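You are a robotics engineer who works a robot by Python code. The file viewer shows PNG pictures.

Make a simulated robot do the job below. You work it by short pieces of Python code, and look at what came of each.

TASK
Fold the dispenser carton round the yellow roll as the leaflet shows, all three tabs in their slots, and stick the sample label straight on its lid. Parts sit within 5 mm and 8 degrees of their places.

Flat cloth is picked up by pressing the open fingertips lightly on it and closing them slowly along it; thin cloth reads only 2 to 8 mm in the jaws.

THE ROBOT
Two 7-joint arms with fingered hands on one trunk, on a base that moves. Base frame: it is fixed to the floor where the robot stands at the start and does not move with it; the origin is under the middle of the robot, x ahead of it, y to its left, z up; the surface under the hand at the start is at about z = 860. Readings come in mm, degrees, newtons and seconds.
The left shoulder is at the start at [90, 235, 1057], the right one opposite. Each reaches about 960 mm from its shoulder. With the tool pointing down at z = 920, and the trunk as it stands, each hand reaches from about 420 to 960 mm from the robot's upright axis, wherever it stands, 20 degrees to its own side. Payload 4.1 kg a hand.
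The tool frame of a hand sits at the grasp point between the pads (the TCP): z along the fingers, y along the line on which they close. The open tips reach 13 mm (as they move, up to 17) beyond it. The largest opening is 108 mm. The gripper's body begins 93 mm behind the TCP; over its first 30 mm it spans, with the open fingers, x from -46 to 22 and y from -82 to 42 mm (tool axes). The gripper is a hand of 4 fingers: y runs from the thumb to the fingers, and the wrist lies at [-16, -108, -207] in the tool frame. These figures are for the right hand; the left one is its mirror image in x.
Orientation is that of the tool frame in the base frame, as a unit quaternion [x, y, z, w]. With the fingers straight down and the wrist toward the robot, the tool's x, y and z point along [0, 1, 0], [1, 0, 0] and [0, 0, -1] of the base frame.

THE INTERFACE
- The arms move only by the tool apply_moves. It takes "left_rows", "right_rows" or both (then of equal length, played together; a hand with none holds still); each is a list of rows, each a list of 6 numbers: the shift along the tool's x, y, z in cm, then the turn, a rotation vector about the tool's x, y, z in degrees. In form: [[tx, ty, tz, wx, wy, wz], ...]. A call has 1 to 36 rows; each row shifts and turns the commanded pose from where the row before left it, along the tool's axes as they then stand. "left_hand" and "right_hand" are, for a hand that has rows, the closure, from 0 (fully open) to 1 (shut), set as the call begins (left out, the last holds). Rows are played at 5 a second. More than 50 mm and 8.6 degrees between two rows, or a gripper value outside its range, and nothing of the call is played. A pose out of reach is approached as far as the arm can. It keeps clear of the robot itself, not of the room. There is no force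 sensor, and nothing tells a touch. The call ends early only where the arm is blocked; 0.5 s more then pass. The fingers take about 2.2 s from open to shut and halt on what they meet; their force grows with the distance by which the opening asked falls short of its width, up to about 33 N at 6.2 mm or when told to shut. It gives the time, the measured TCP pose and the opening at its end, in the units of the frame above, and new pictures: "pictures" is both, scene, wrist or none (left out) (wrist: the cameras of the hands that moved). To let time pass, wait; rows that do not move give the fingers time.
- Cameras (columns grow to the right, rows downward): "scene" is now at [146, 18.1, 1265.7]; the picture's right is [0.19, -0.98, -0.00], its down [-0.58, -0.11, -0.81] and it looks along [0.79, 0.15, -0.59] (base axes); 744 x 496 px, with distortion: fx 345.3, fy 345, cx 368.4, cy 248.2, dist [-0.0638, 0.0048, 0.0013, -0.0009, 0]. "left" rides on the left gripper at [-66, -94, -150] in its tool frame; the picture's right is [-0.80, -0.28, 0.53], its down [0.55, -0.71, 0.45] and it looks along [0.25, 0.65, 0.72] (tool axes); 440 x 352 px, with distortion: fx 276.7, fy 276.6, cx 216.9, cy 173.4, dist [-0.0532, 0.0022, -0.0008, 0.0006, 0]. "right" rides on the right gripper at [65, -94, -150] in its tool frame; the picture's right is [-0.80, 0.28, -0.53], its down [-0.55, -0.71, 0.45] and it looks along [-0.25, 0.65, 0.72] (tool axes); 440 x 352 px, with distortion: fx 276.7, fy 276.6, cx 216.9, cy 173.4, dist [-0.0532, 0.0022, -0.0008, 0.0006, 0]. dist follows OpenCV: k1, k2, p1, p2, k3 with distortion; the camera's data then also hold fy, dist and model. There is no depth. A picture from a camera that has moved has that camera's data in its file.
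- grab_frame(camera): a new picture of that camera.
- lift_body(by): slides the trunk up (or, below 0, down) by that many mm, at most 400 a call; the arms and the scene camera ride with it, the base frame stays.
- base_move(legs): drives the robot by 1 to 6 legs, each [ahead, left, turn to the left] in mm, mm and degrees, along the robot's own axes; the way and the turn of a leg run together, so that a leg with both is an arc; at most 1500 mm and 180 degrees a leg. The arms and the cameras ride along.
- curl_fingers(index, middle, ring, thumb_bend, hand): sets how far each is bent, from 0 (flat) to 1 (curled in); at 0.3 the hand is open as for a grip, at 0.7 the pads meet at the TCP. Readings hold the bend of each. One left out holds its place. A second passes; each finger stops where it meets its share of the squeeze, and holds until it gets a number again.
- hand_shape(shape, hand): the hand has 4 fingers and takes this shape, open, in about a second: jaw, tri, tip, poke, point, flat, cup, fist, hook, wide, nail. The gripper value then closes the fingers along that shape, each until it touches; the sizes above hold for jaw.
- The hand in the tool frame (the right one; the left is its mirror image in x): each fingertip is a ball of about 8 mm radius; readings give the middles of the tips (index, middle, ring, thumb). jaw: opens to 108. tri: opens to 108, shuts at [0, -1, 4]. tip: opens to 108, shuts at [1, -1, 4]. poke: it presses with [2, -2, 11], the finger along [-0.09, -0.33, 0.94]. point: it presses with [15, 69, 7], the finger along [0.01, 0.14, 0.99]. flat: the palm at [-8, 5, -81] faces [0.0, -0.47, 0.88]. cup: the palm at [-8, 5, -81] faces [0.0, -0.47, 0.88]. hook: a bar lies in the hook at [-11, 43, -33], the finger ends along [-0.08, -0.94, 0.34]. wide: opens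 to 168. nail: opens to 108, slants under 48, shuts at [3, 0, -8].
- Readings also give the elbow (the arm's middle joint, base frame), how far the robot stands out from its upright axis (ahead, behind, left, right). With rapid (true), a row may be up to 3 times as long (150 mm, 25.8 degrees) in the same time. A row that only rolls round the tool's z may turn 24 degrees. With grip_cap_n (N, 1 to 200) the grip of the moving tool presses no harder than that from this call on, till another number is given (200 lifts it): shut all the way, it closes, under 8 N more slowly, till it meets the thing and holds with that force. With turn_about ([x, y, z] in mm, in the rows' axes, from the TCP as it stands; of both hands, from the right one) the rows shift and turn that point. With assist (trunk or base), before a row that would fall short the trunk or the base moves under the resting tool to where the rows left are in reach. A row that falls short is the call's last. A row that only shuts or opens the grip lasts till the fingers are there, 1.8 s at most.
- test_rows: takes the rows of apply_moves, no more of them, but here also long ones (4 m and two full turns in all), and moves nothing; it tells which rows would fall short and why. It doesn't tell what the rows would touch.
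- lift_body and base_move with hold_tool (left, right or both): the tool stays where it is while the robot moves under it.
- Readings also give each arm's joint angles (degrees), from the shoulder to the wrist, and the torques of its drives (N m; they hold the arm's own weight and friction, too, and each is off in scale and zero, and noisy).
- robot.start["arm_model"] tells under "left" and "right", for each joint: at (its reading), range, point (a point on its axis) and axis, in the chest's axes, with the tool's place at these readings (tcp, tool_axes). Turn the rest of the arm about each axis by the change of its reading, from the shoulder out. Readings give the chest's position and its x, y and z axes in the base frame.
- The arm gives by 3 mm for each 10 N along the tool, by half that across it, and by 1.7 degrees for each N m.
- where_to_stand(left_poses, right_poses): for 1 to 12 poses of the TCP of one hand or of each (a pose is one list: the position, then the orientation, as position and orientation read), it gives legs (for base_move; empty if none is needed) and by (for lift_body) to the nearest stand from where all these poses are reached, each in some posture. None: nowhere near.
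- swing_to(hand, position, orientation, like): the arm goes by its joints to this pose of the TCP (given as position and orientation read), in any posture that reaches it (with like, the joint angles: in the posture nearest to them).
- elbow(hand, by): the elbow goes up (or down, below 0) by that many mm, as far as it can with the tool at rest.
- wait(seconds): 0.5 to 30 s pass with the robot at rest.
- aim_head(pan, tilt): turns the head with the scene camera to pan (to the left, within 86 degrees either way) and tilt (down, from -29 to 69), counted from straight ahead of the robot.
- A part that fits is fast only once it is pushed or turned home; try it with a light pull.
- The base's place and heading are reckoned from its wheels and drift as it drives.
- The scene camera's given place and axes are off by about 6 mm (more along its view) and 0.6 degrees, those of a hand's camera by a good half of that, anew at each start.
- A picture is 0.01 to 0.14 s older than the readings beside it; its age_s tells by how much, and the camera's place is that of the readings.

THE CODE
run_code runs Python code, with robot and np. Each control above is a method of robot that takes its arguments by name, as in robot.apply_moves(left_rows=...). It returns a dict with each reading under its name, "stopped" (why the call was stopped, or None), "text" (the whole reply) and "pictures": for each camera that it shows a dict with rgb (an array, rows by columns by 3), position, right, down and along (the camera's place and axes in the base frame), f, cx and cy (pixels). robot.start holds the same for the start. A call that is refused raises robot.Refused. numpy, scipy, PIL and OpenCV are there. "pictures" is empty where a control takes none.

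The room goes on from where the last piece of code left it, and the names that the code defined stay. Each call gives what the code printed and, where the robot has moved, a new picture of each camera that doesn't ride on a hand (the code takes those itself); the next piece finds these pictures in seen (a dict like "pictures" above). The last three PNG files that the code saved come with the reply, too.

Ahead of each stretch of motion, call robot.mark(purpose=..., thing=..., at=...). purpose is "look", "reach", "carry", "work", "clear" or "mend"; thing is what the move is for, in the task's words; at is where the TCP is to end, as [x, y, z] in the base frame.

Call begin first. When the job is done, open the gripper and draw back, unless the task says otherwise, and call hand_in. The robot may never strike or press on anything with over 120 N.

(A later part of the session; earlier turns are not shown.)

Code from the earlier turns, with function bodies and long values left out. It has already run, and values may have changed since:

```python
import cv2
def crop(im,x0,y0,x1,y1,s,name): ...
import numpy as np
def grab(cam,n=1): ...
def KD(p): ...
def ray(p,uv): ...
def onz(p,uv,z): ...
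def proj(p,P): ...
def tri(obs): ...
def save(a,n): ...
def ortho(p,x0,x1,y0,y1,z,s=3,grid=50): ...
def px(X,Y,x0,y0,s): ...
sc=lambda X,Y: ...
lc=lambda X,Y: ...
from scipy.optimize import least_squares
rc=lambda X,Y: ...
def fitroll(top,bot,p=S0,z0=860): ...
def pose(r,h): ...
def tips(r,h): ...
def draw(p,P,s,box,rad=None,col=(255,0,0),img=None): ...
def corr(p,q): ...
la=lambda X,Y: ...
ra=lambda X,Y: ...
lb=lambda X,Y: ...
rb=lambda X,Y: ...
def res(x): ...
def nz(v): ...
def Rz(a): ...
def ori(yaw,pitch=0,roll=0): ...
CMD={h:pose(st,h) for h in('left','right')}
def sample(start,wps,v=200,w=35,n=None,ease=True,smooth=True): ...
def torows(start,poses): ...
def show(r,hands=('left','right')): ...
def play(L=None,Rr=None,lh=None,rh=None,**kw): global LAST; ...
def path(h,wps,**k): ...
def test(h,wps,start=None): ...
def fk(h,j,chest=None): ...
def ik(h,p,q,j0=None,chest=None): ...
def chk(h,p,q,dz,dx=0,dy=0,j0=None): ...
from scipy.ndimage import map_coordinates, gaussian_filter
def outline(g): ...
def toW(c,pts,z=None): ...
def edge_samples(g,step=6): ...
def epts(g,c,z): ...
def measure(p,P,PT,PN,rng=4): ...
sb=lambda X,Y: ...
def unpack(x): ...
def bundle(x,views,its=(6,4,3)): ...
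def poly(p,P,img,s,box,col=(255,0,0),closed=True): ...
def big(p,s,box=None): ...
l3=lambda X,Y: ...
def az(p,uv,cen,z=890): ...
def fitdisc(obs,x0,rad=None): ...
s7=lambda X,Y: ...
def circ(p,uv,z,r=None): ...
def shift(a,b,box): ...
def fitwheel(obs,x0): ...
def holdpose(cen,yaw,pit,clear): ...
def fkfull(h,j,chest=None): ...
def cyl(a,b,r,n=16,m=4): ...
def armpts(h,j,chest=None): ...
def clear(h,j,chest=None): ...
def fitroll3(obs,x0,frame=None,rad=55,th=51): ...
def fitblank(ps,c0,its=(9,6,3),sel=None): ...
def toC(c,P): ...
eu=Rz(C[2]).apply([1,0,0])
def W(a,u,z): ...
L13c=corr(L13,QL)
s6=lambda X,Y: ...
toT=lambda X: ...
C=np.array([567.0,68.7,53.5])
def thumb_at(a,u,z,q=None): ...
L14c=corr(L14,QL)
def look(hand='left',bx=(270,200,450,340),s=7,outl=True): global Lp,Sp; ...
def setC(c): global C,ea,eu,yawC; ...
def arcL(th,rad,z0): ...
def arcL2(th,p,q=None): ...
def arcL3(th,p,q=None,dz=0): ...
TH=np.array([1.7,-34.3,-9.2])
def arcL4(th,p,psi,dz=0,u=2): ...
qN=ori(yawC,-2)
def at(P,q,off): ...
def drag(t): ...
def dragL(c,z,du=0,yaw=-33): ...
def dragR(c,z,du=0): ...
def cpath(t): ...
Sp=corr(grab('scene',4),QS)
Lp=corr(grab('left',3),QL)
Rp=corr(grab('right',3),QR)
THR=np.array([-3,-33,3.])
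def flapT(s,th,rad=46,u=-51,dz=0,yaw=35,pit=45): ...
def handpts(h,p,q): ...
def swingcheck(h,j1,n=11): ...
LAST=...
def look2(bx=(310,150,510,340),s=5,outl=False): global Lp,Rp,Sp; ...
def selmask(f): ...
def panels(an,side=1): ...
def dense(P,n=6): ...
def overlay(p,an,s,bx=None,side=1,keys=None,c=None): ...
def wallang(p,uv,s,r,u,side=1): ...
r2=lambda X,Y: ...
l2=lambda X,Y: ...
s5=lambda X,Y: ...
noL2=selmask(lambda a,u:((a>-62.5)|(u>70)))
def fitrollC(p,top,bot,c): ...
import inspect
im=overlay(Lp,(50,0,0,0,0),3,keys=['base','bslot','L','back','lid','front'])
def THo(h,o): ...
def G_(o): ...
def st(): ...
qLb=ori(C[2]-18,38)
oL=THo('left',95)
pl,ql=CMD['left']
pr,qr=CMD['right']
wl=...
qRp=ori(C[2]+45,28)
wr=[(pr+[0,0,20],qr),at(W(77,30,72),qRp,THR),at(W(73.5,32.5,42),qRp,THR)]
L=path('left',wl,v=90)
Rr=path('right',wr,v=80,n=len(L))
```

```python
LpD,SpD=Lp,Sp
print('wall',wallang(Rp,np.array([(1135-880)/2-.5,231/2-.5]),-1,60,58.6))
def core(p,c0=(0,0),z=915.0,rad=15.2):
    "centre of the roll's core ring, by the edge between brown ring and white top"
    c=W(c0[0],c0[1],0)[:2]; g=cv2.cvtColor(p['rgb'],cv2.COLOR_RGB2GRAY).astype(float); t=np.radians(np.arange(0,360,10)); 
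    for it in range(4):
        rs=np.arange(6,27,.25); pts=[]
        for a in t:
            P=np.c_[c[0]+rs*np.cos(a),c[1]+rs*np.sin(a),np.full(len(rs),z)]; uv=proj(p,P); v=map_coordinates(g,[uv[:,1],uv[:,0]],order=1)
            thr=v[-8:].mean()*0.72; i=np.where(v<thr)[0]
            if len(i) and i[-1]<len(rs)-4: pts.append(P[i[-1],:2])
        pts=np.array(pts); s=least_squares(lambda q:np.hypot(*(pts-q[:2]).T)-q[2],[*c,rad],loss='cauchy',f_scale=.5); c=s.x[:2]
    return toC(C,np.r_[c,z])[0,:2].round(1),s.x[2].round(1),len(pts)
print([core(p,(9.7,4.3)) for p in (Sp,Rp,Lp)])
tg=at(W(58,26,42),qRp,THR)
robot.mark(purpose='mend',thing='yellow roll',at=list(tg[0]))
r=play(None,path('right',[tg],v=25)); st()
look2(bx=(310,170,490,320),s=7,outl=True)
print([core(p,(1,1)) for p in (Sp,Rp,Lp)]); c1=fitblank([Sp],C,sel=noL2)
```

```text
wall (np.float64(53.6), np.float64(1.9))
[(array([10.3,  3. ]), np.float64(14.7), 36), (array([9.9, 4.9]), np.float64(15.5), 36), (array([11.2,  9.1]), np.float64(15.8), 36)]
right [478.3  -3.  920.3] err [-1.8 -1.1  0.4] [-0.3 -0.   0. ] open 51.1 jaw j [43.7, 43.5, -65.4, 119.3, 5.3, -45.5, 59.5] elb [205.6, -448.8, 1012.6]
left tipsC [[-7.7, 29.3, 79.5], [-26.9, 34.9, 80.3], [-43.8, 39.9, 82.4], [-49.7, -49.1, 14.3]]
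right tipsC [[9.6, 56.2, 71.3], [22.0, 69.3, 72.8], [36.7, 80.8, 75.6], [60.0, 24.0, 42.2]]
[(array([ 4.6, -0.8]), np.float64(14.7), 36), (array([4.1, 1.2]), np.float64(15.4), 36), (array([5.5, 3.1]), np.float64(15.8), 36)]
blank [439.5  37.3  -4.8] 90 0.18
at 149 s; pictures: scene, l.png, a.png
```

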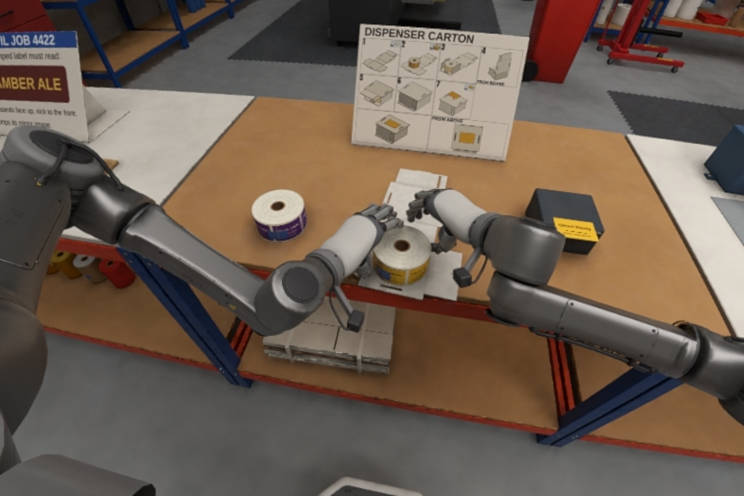

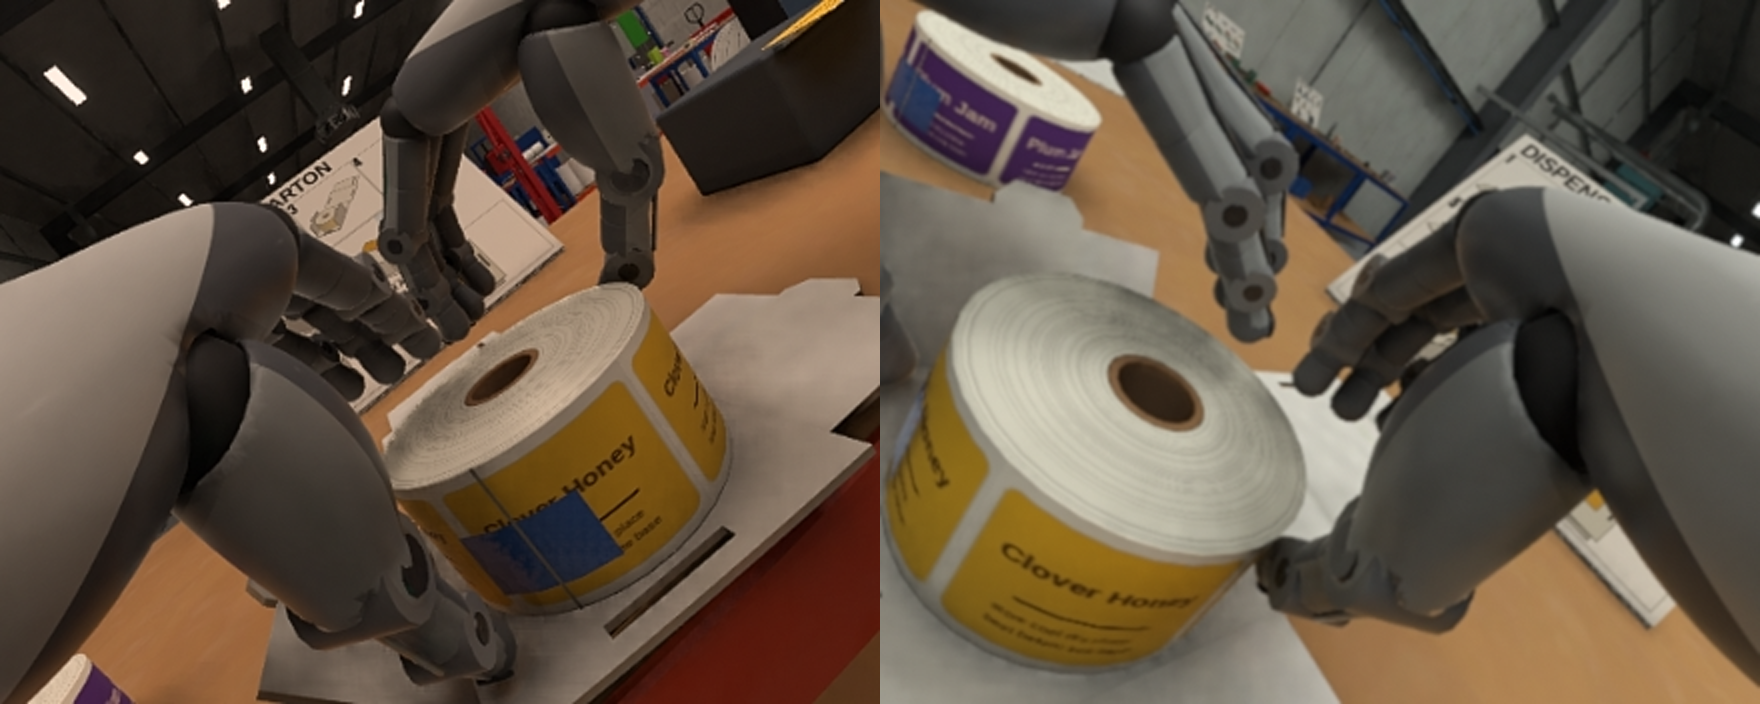

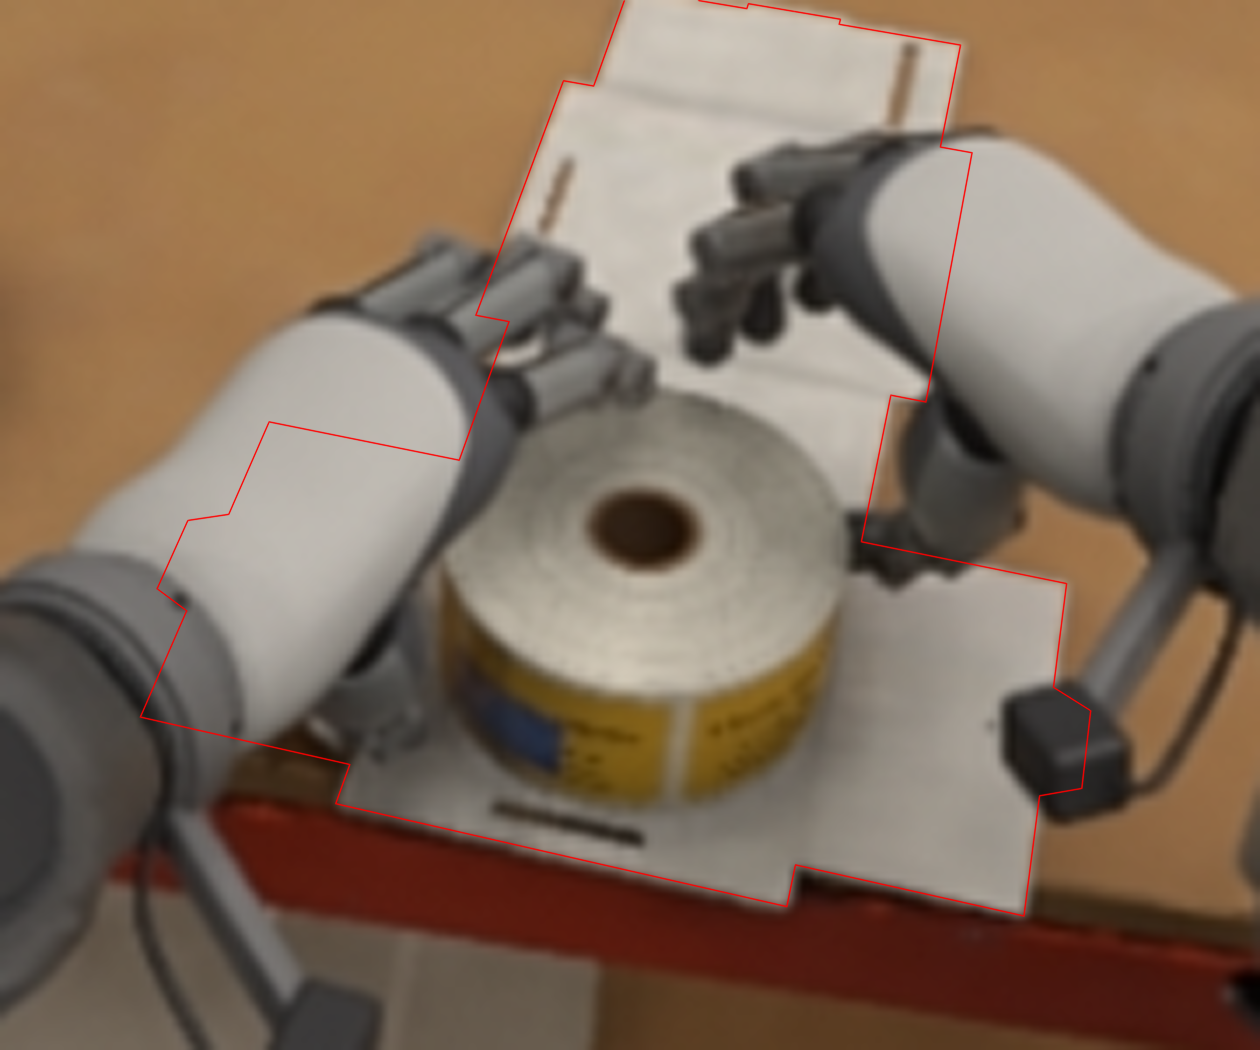

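```python
tg=at(W(53,27.5,42),qRp,THR)
robot.mark(purpose='mend',thing='yellow roll',at=list(tg[0]))
r=play(None,path('right',[tg],v=25)); st()
look2(bx=(310,170,490,320),s=7,outl=True)
print([core(p,(1,1)) for p in (Sp,Rp,Lp)]); c1=fitblank([Sp],C,sel=noL2)
print(TH,qN.as_euler('zyx',degrees=True))
save(np.hstack([big(L13c,2),big(L14c,2)]),'a.png')
```

```text
right [480.6   1.7 918.6] err [-1.4 -1.2 -1.3] [-0.3  0.2  0.2] open 48.5 jaw j [44.0, 42.7, -65.5, 118.8, 5.4, -45.7, 59.4] elb [212.0, -442.6, 1007.7]
left tipsC [[-7.6, 29.3, 79.9], [-26.7, 35.0, 80.6], [-43.7, 40.0, 82.7], [-49.4, -48.9, 14.5]]
right tipsC [[4.7, 58.0, 69.6], [17.1, 71.2, 71.0], [31.7, 82.8, 73.8], [54.7, 27.3, 39.9]]
[(array([ 0.2, -0.6]), np.float64(15.0), 36), (array([-0.2,  0.8]), np.float64(15.5), 36), (array([0.8, 2.7]), np.float64(15.8), 36)]
blank [439.3  37.6  -4.8] 91 0.22
[  1.7 -34.3  -9.2] [ -52.88320132   -1.59504995 -178.79327225]
at 150 s; pictures: scene, l.png, a.png
```

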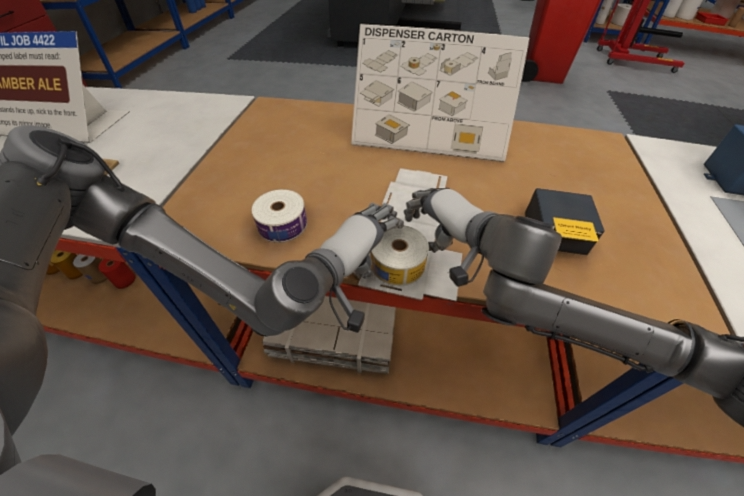

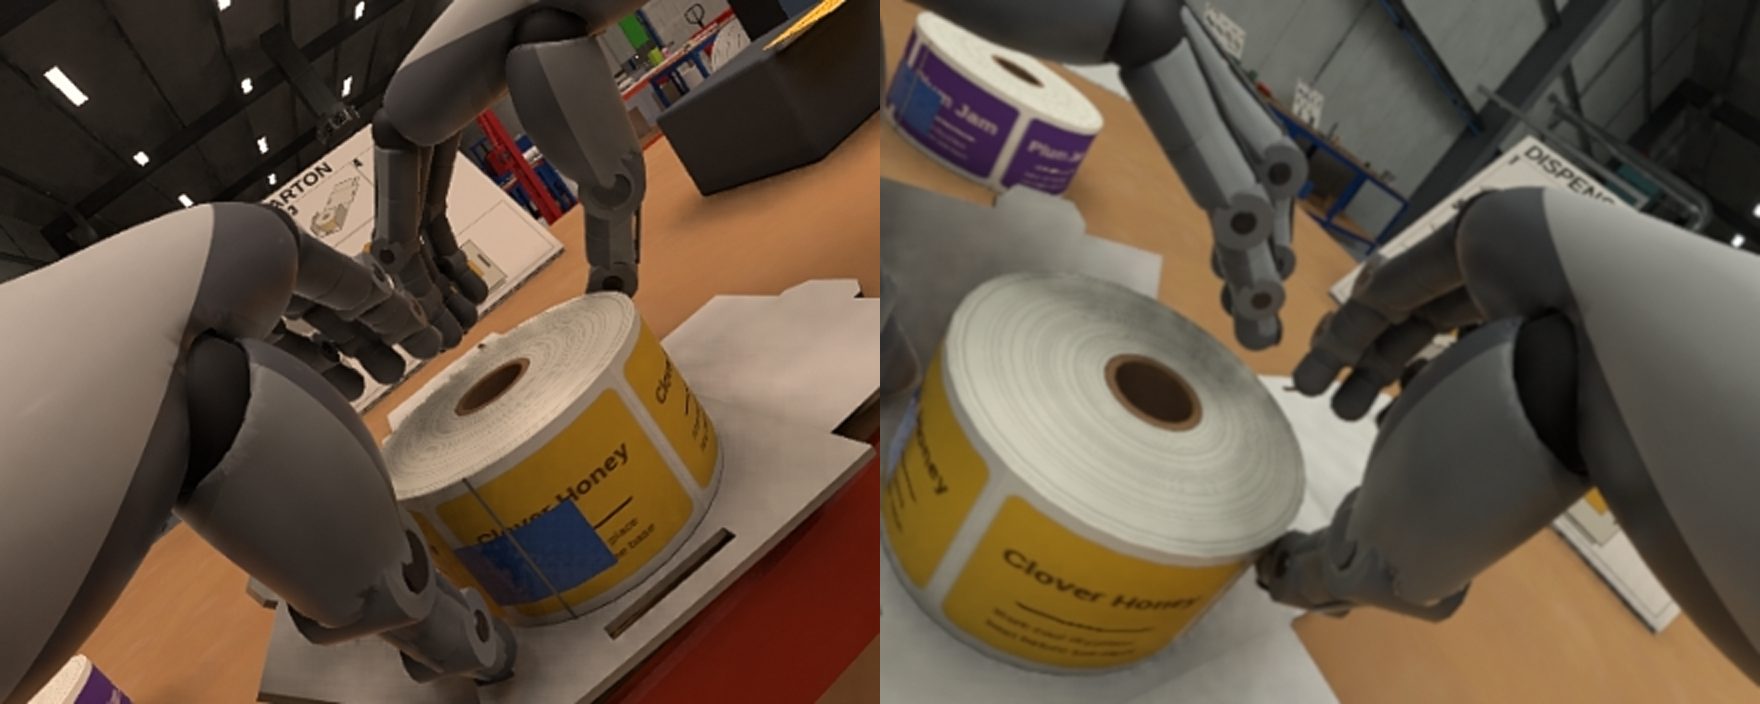

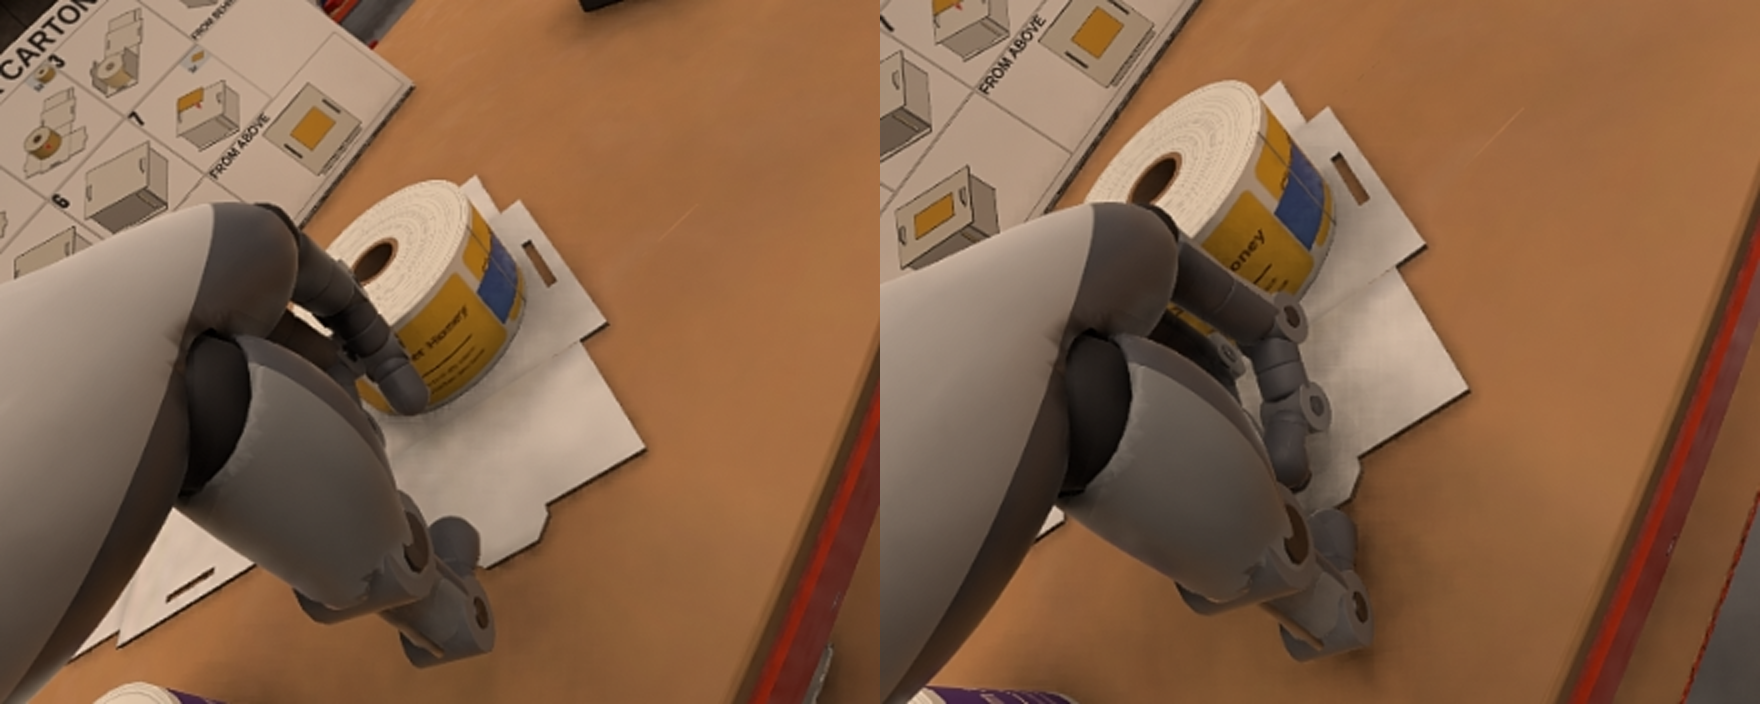

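```python
setC([439.5,37.7,-4.75])
def FO(o): return np.array([0,(o+16)/2,4.])
qHL=ori(C[2]-30,-5)
wl=[at(W(-15,22,84),ori(C[2]-20,26),FO(95)),at(W(-11,9,74),qHL,FO(95)),at(W(-10,8,59),qHL,FO(95))]
qF=ori(C[2]+35,45)
wr=[at(W(85,22,48),ori(C[2]+43,31),THR),at(W(112,-70,32),ori(C[2]+36,43),THR),at(W(112,-76,-6),qF,THR),at(W(112,-62,-12),qF,THR)]
test('left',wl);test('right',wr)
for h,w in(('left',wl),('right',wr)):
    j,e=ik(h,*w[-1]); print(h,j.round(),round(e,1),clear(h,j))
print(W(112,-62,-12),W(112,-58.6,0))
```

```text
every row is in reach
left fingertips at the last pose, as now bent (base frame): [[442.0, 40.0, 921.0], [453.0, 55.0, 921.0], [464.0, 69.0, 924.0], [361.0, 114.0, 932.0]]
every row is in reach
right fingertips at the last pose, as now bent (base frame): [[402.0, -35.0, 893.0], [412.0, -50.0, 894.0], [419.0, -67.0, 897.0], [369.0, -68.0, 847.0]]
left [ 110.   50. -134.  128.   25.  -31.  106.] 0.0 {'fore': (234, 225), 'j6': (206, 210), 'j7': (180, 189), 'elb': (448, 425), 'cam': (214, 271)}
right [  5.  34. -49. 122. -36. -32.  62.] 0.0 {'fore': (165, 500), 'j6': (152, 463), 'j7': (90, 409), 'elb': (305, 782), 'cam': (157, 407)}
[368.4384196  -68.78122741 847.8       ] [371.82674231 -69.06277532 859.8       ]
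at 150 s; pictures: scene
```

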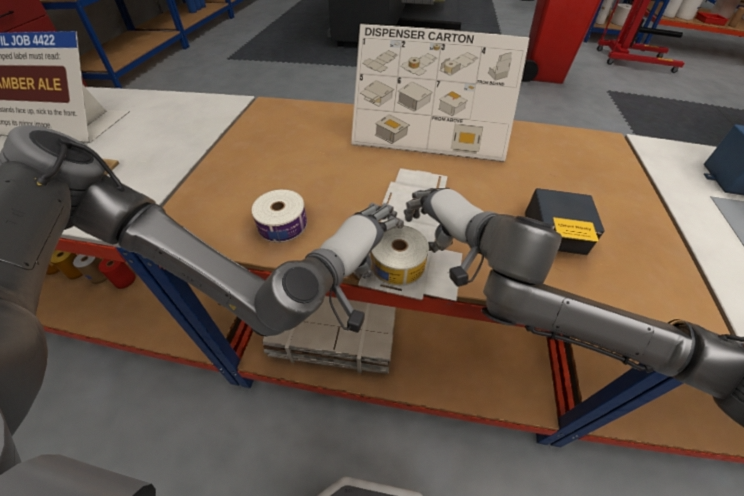

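```python
robot.mark(purpose='reach',thing='right side wall of the carton',at=list(wr[-1][0]))
Rr=path('right',wr,v=100); L=path('left',wl,v=60,n=len(Rr))
print(len(Rr),np.abs(np.array(torows(CMD['left'],L))[:,3:]).max())
r=play(L,Rr); st()
look2(bx=(310,170,490,320),s=7,outl=True)
save(overlay(Rp,(54,0,0,0,0),3,keys=['base','bslot','R']),'r.png')
```

```text
11 5.388883210899377
left [402.7  76.8 932.8] err [-0.5 -1.5  5.2] [-0.2 -0.6 -0.3] open 95.0 jaw j [102.7, 55.0, -122.5, 131.3, 33.1, -39.4, 93.2] elb [275.2, 416.6, 1338.9]
right [384.9 -56.4 872.9] err [-0.4 -0.9 -0.4] [-0.1  0.   0. ] open 50.1 jaw j [7.5, 37.4, -52.3, 121.9, -40.2, -33.0, 69.1] elb [4.8, -453.2, 886.1]
left tipsC [[-0.3, 2.5, 64.3], [-17.6, 12.6, 65.3], [-32.4, 22.3, 67.3], [-69.7, -84.1, 74.5]]
right tipsC [[75.9, -31.3, 32.3], [90.7, -20.9, 33.8], [107.5, -12.6, 35.7], [113.4, -62.4, -11.8]]
at 152 s; pictures: scene, l.png, a.png, r.png
```

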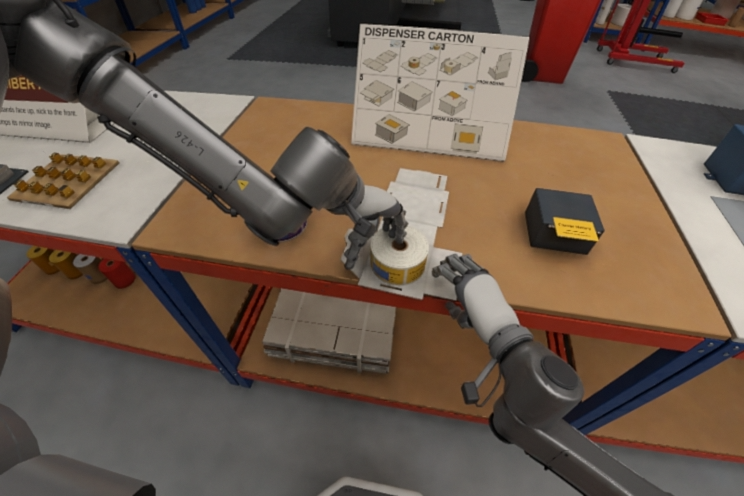

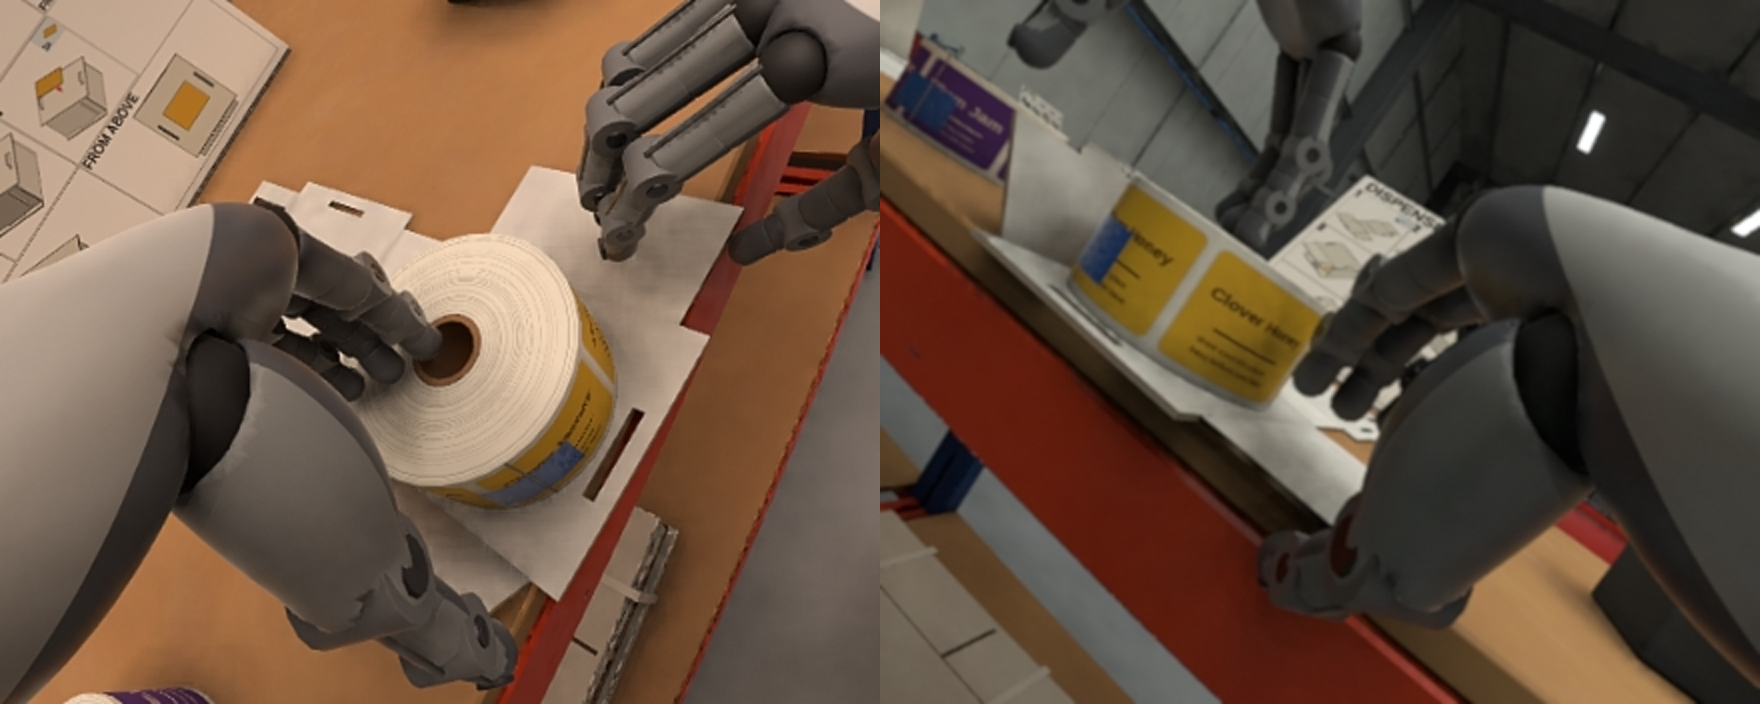

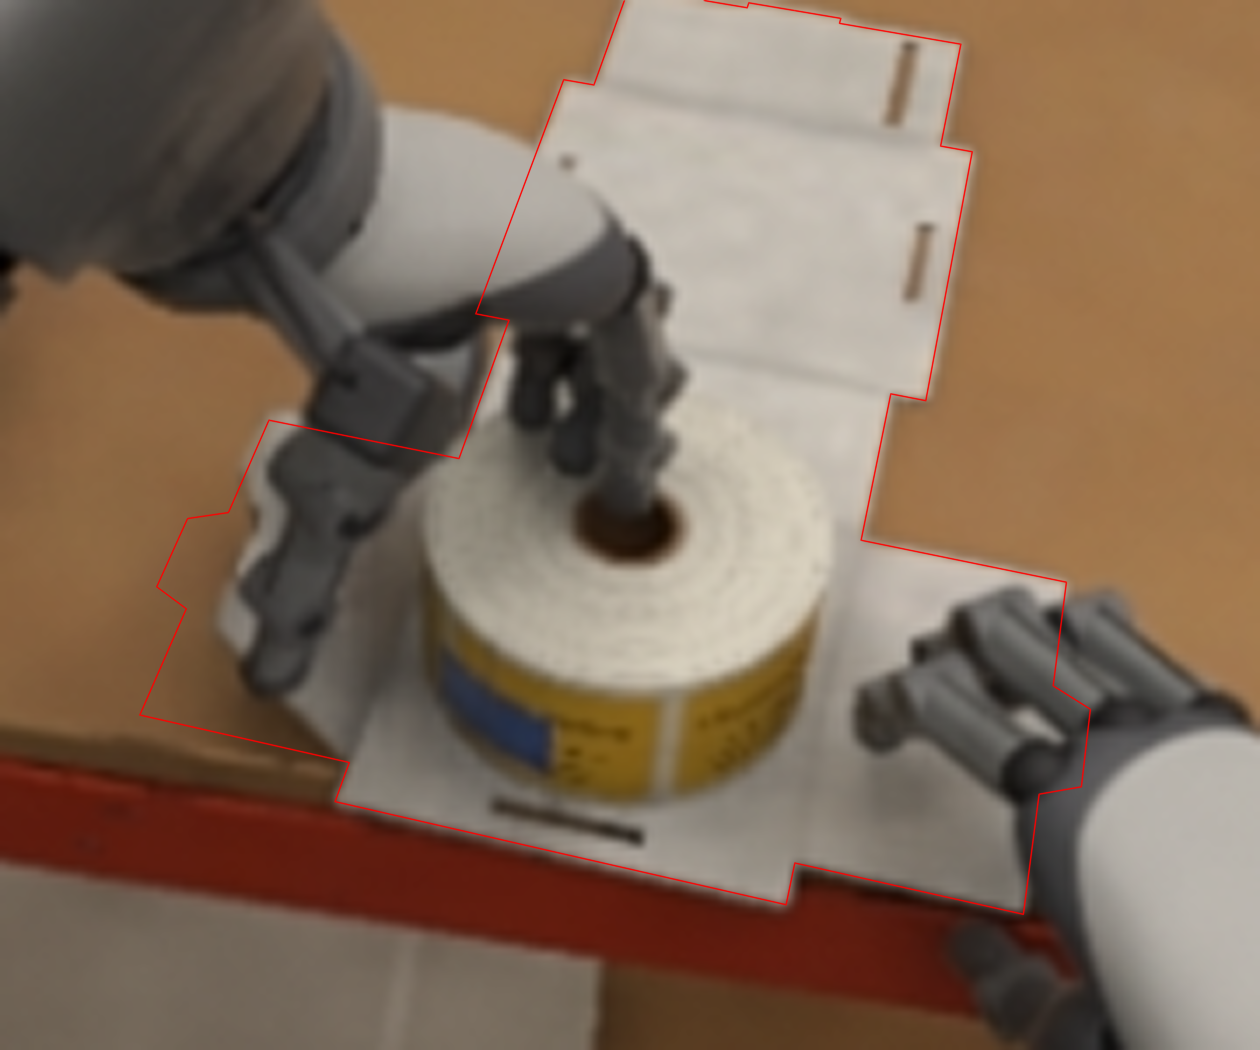

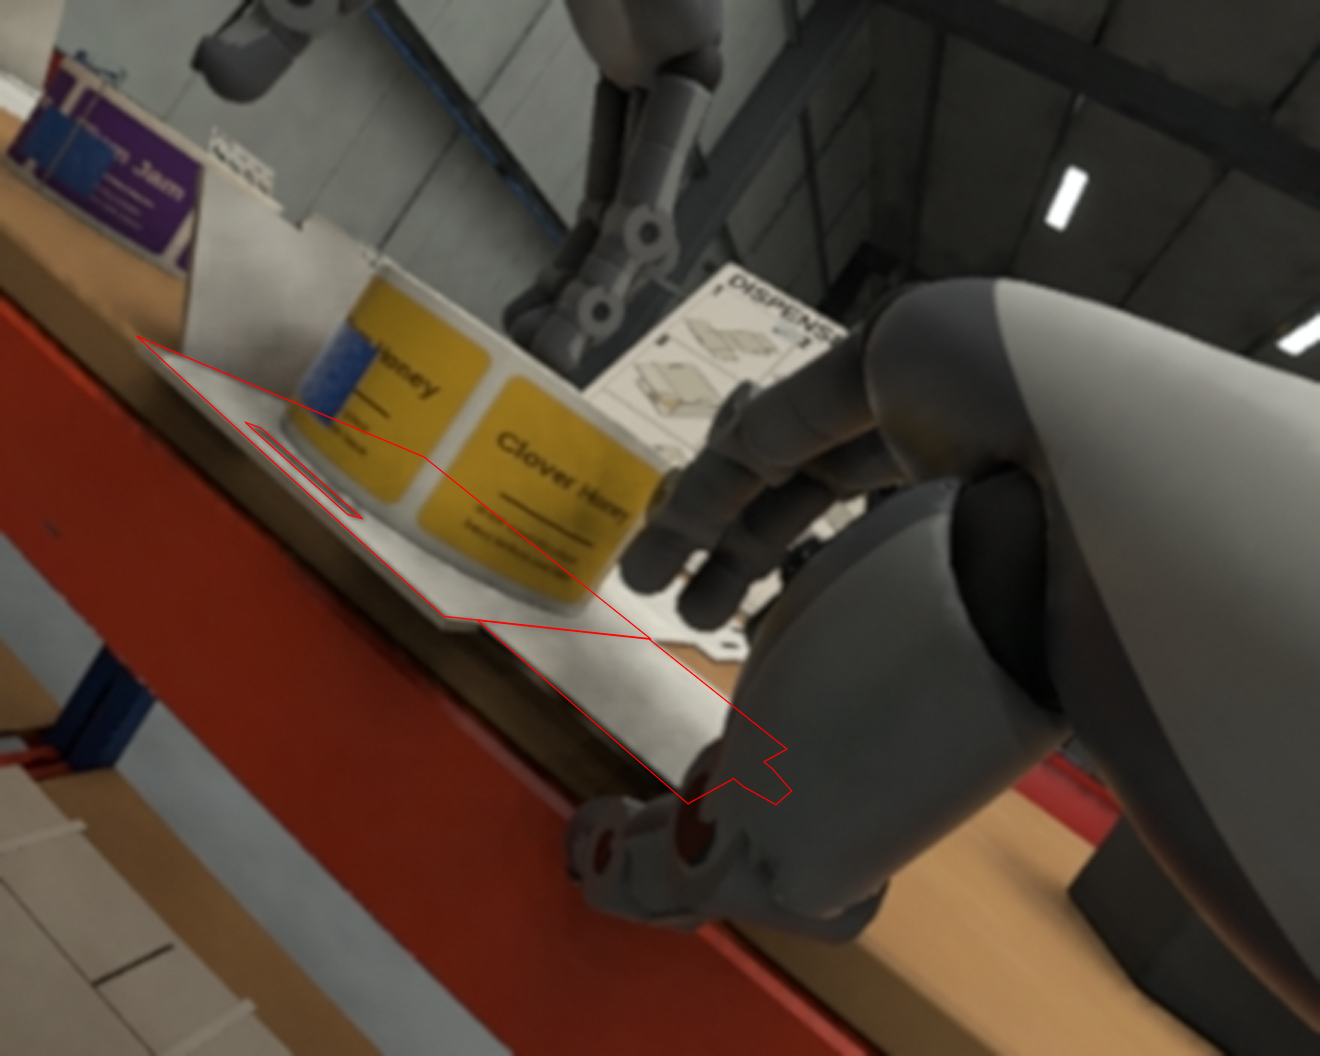

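```python
wr=[at(W(111,-57.8,-11),qF,THR),at(W(111,-57.3,2),qF,THR),at(W(110,-55,10),qF,THR),at(W(108,-51,16),qF,THR)]
robot.mark(purpose='work',thing='right side wall of the carton',at=list(flapT(1,90,u=-48)[0]))
r=play(None,path('right',wr,v=25)); st()
look2(bx=(310,170,490,320),s=7,outl=True)
```

```text
right [397.1 -54.1 901. ] err [ 0.6 -1.7 -0.3] [-0.1  0.   0. ] open 50.9 jaw j [12.5, 39.1, -54.0, 125.3, -34.8, -38.4, 67.4] elb [37.9, -455.5, 898.7]
left tipsC [[0.2, 3.6, 65.8], [-15.9, 13.6, 66.1], [-32.0, 23.2, 68.9], [-68.9, -83.4, 75.2]]
right tipsC [[72.6, -19.4, 60.4], [87.4, -8.9, 61.9], [104.2, -0.7, 63.8], [110.4, -50.9, 15.4]]
at 155 s; pictures: scene, l.png, a.png
```

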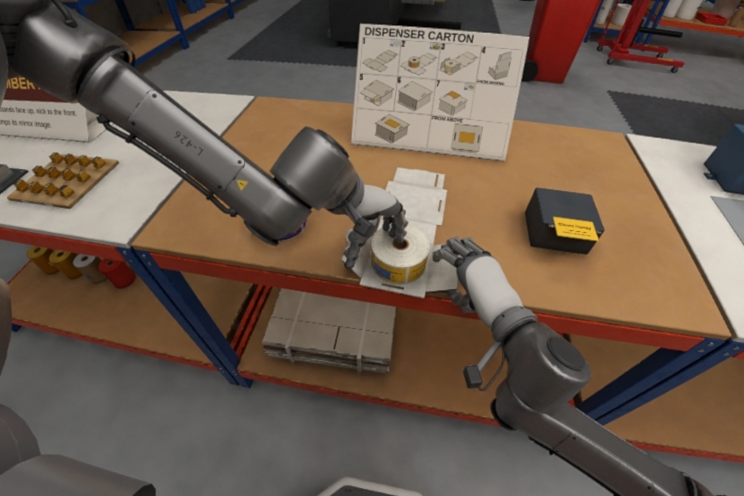

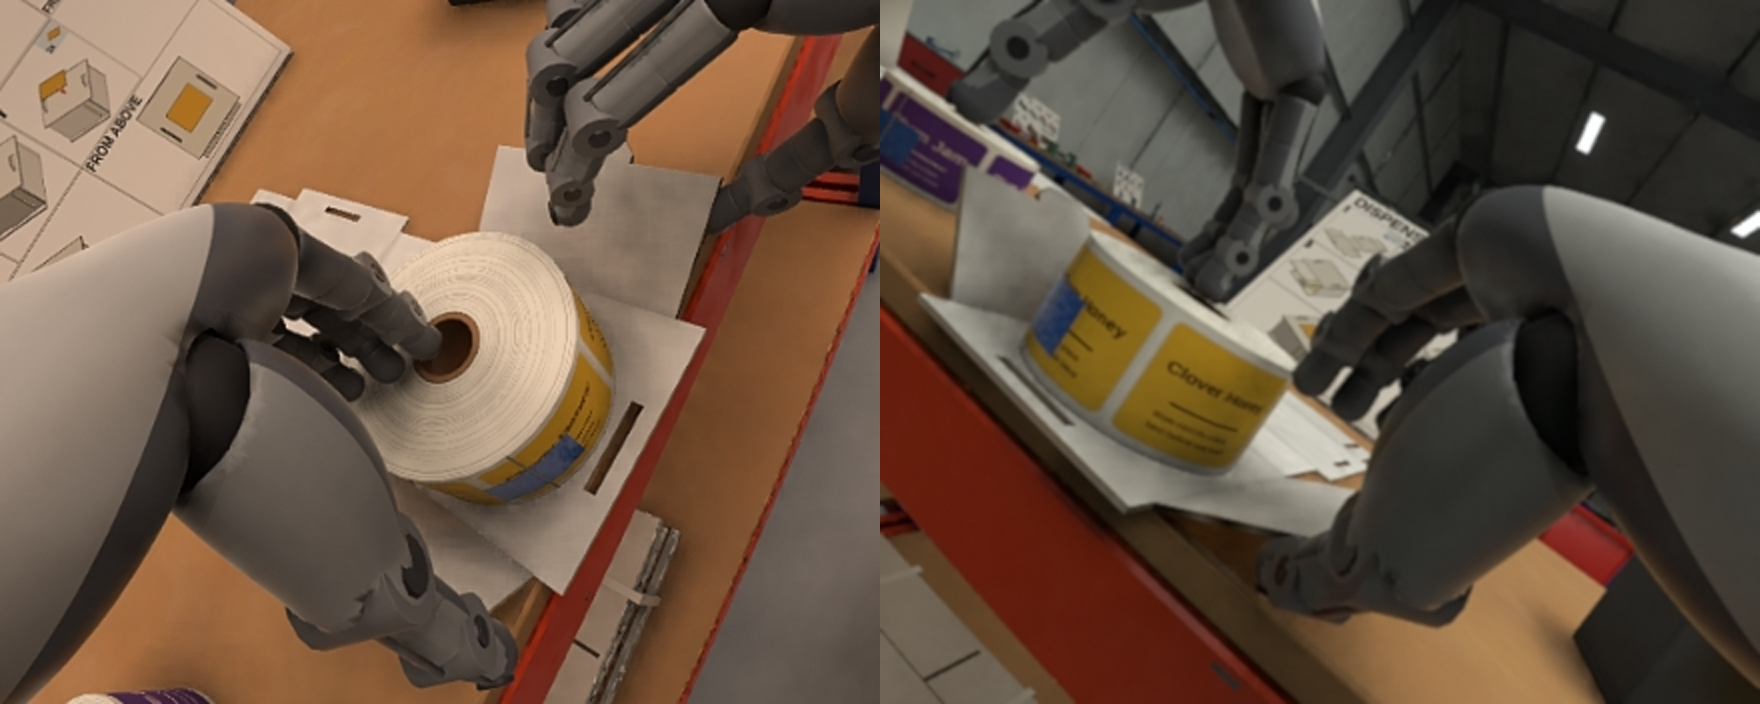

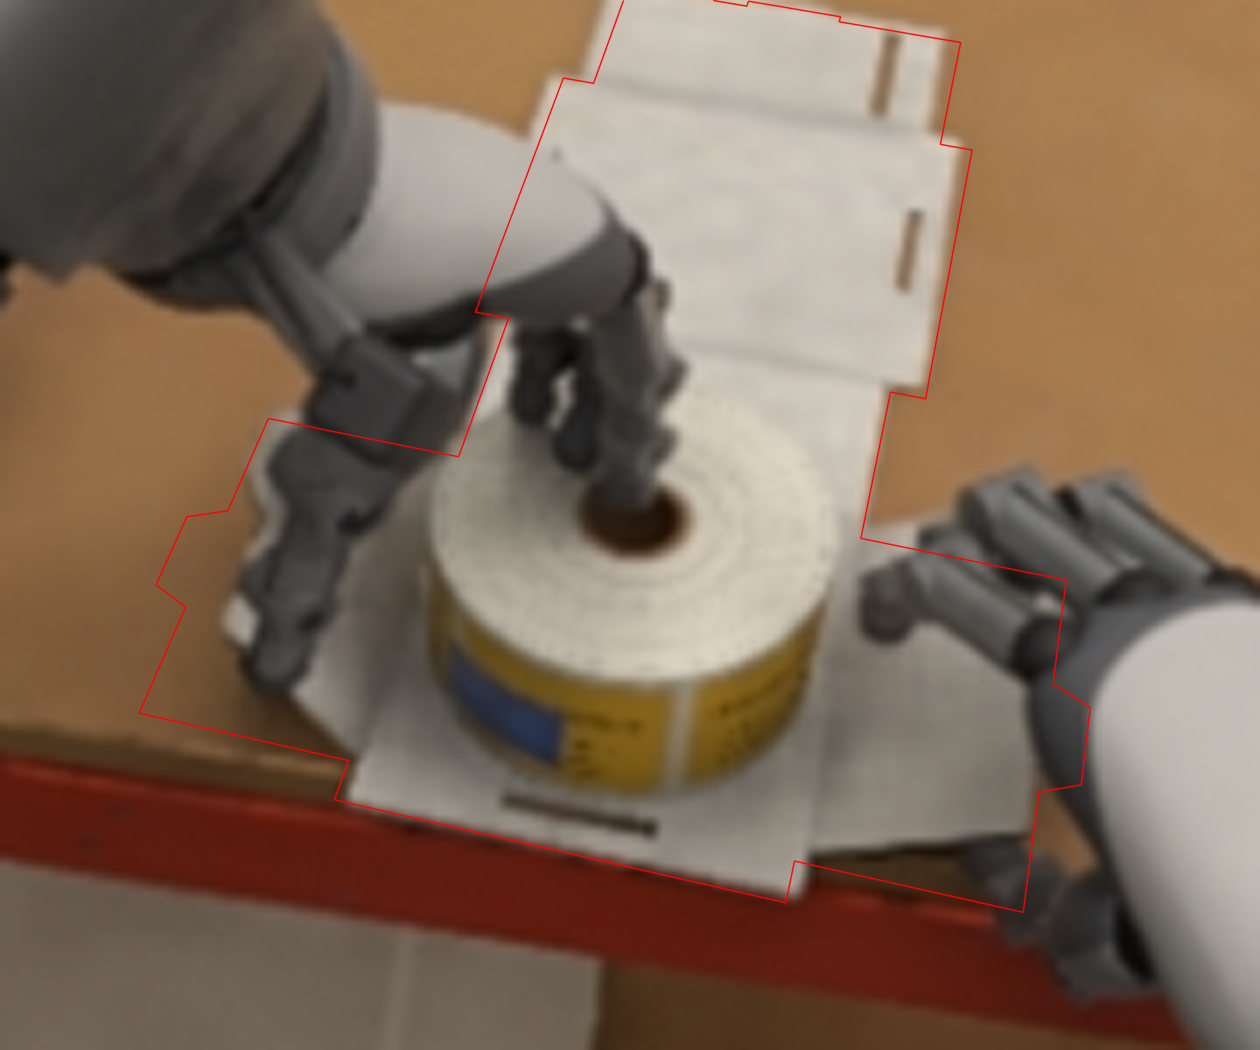

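```python
save(big(Lp,6,(230,40,440,320)),'l.png')
save(big(Rp,6,(0,110,280,352)),'r.png')
```

```text
at 155 s; pictures: l.png, r.png
```

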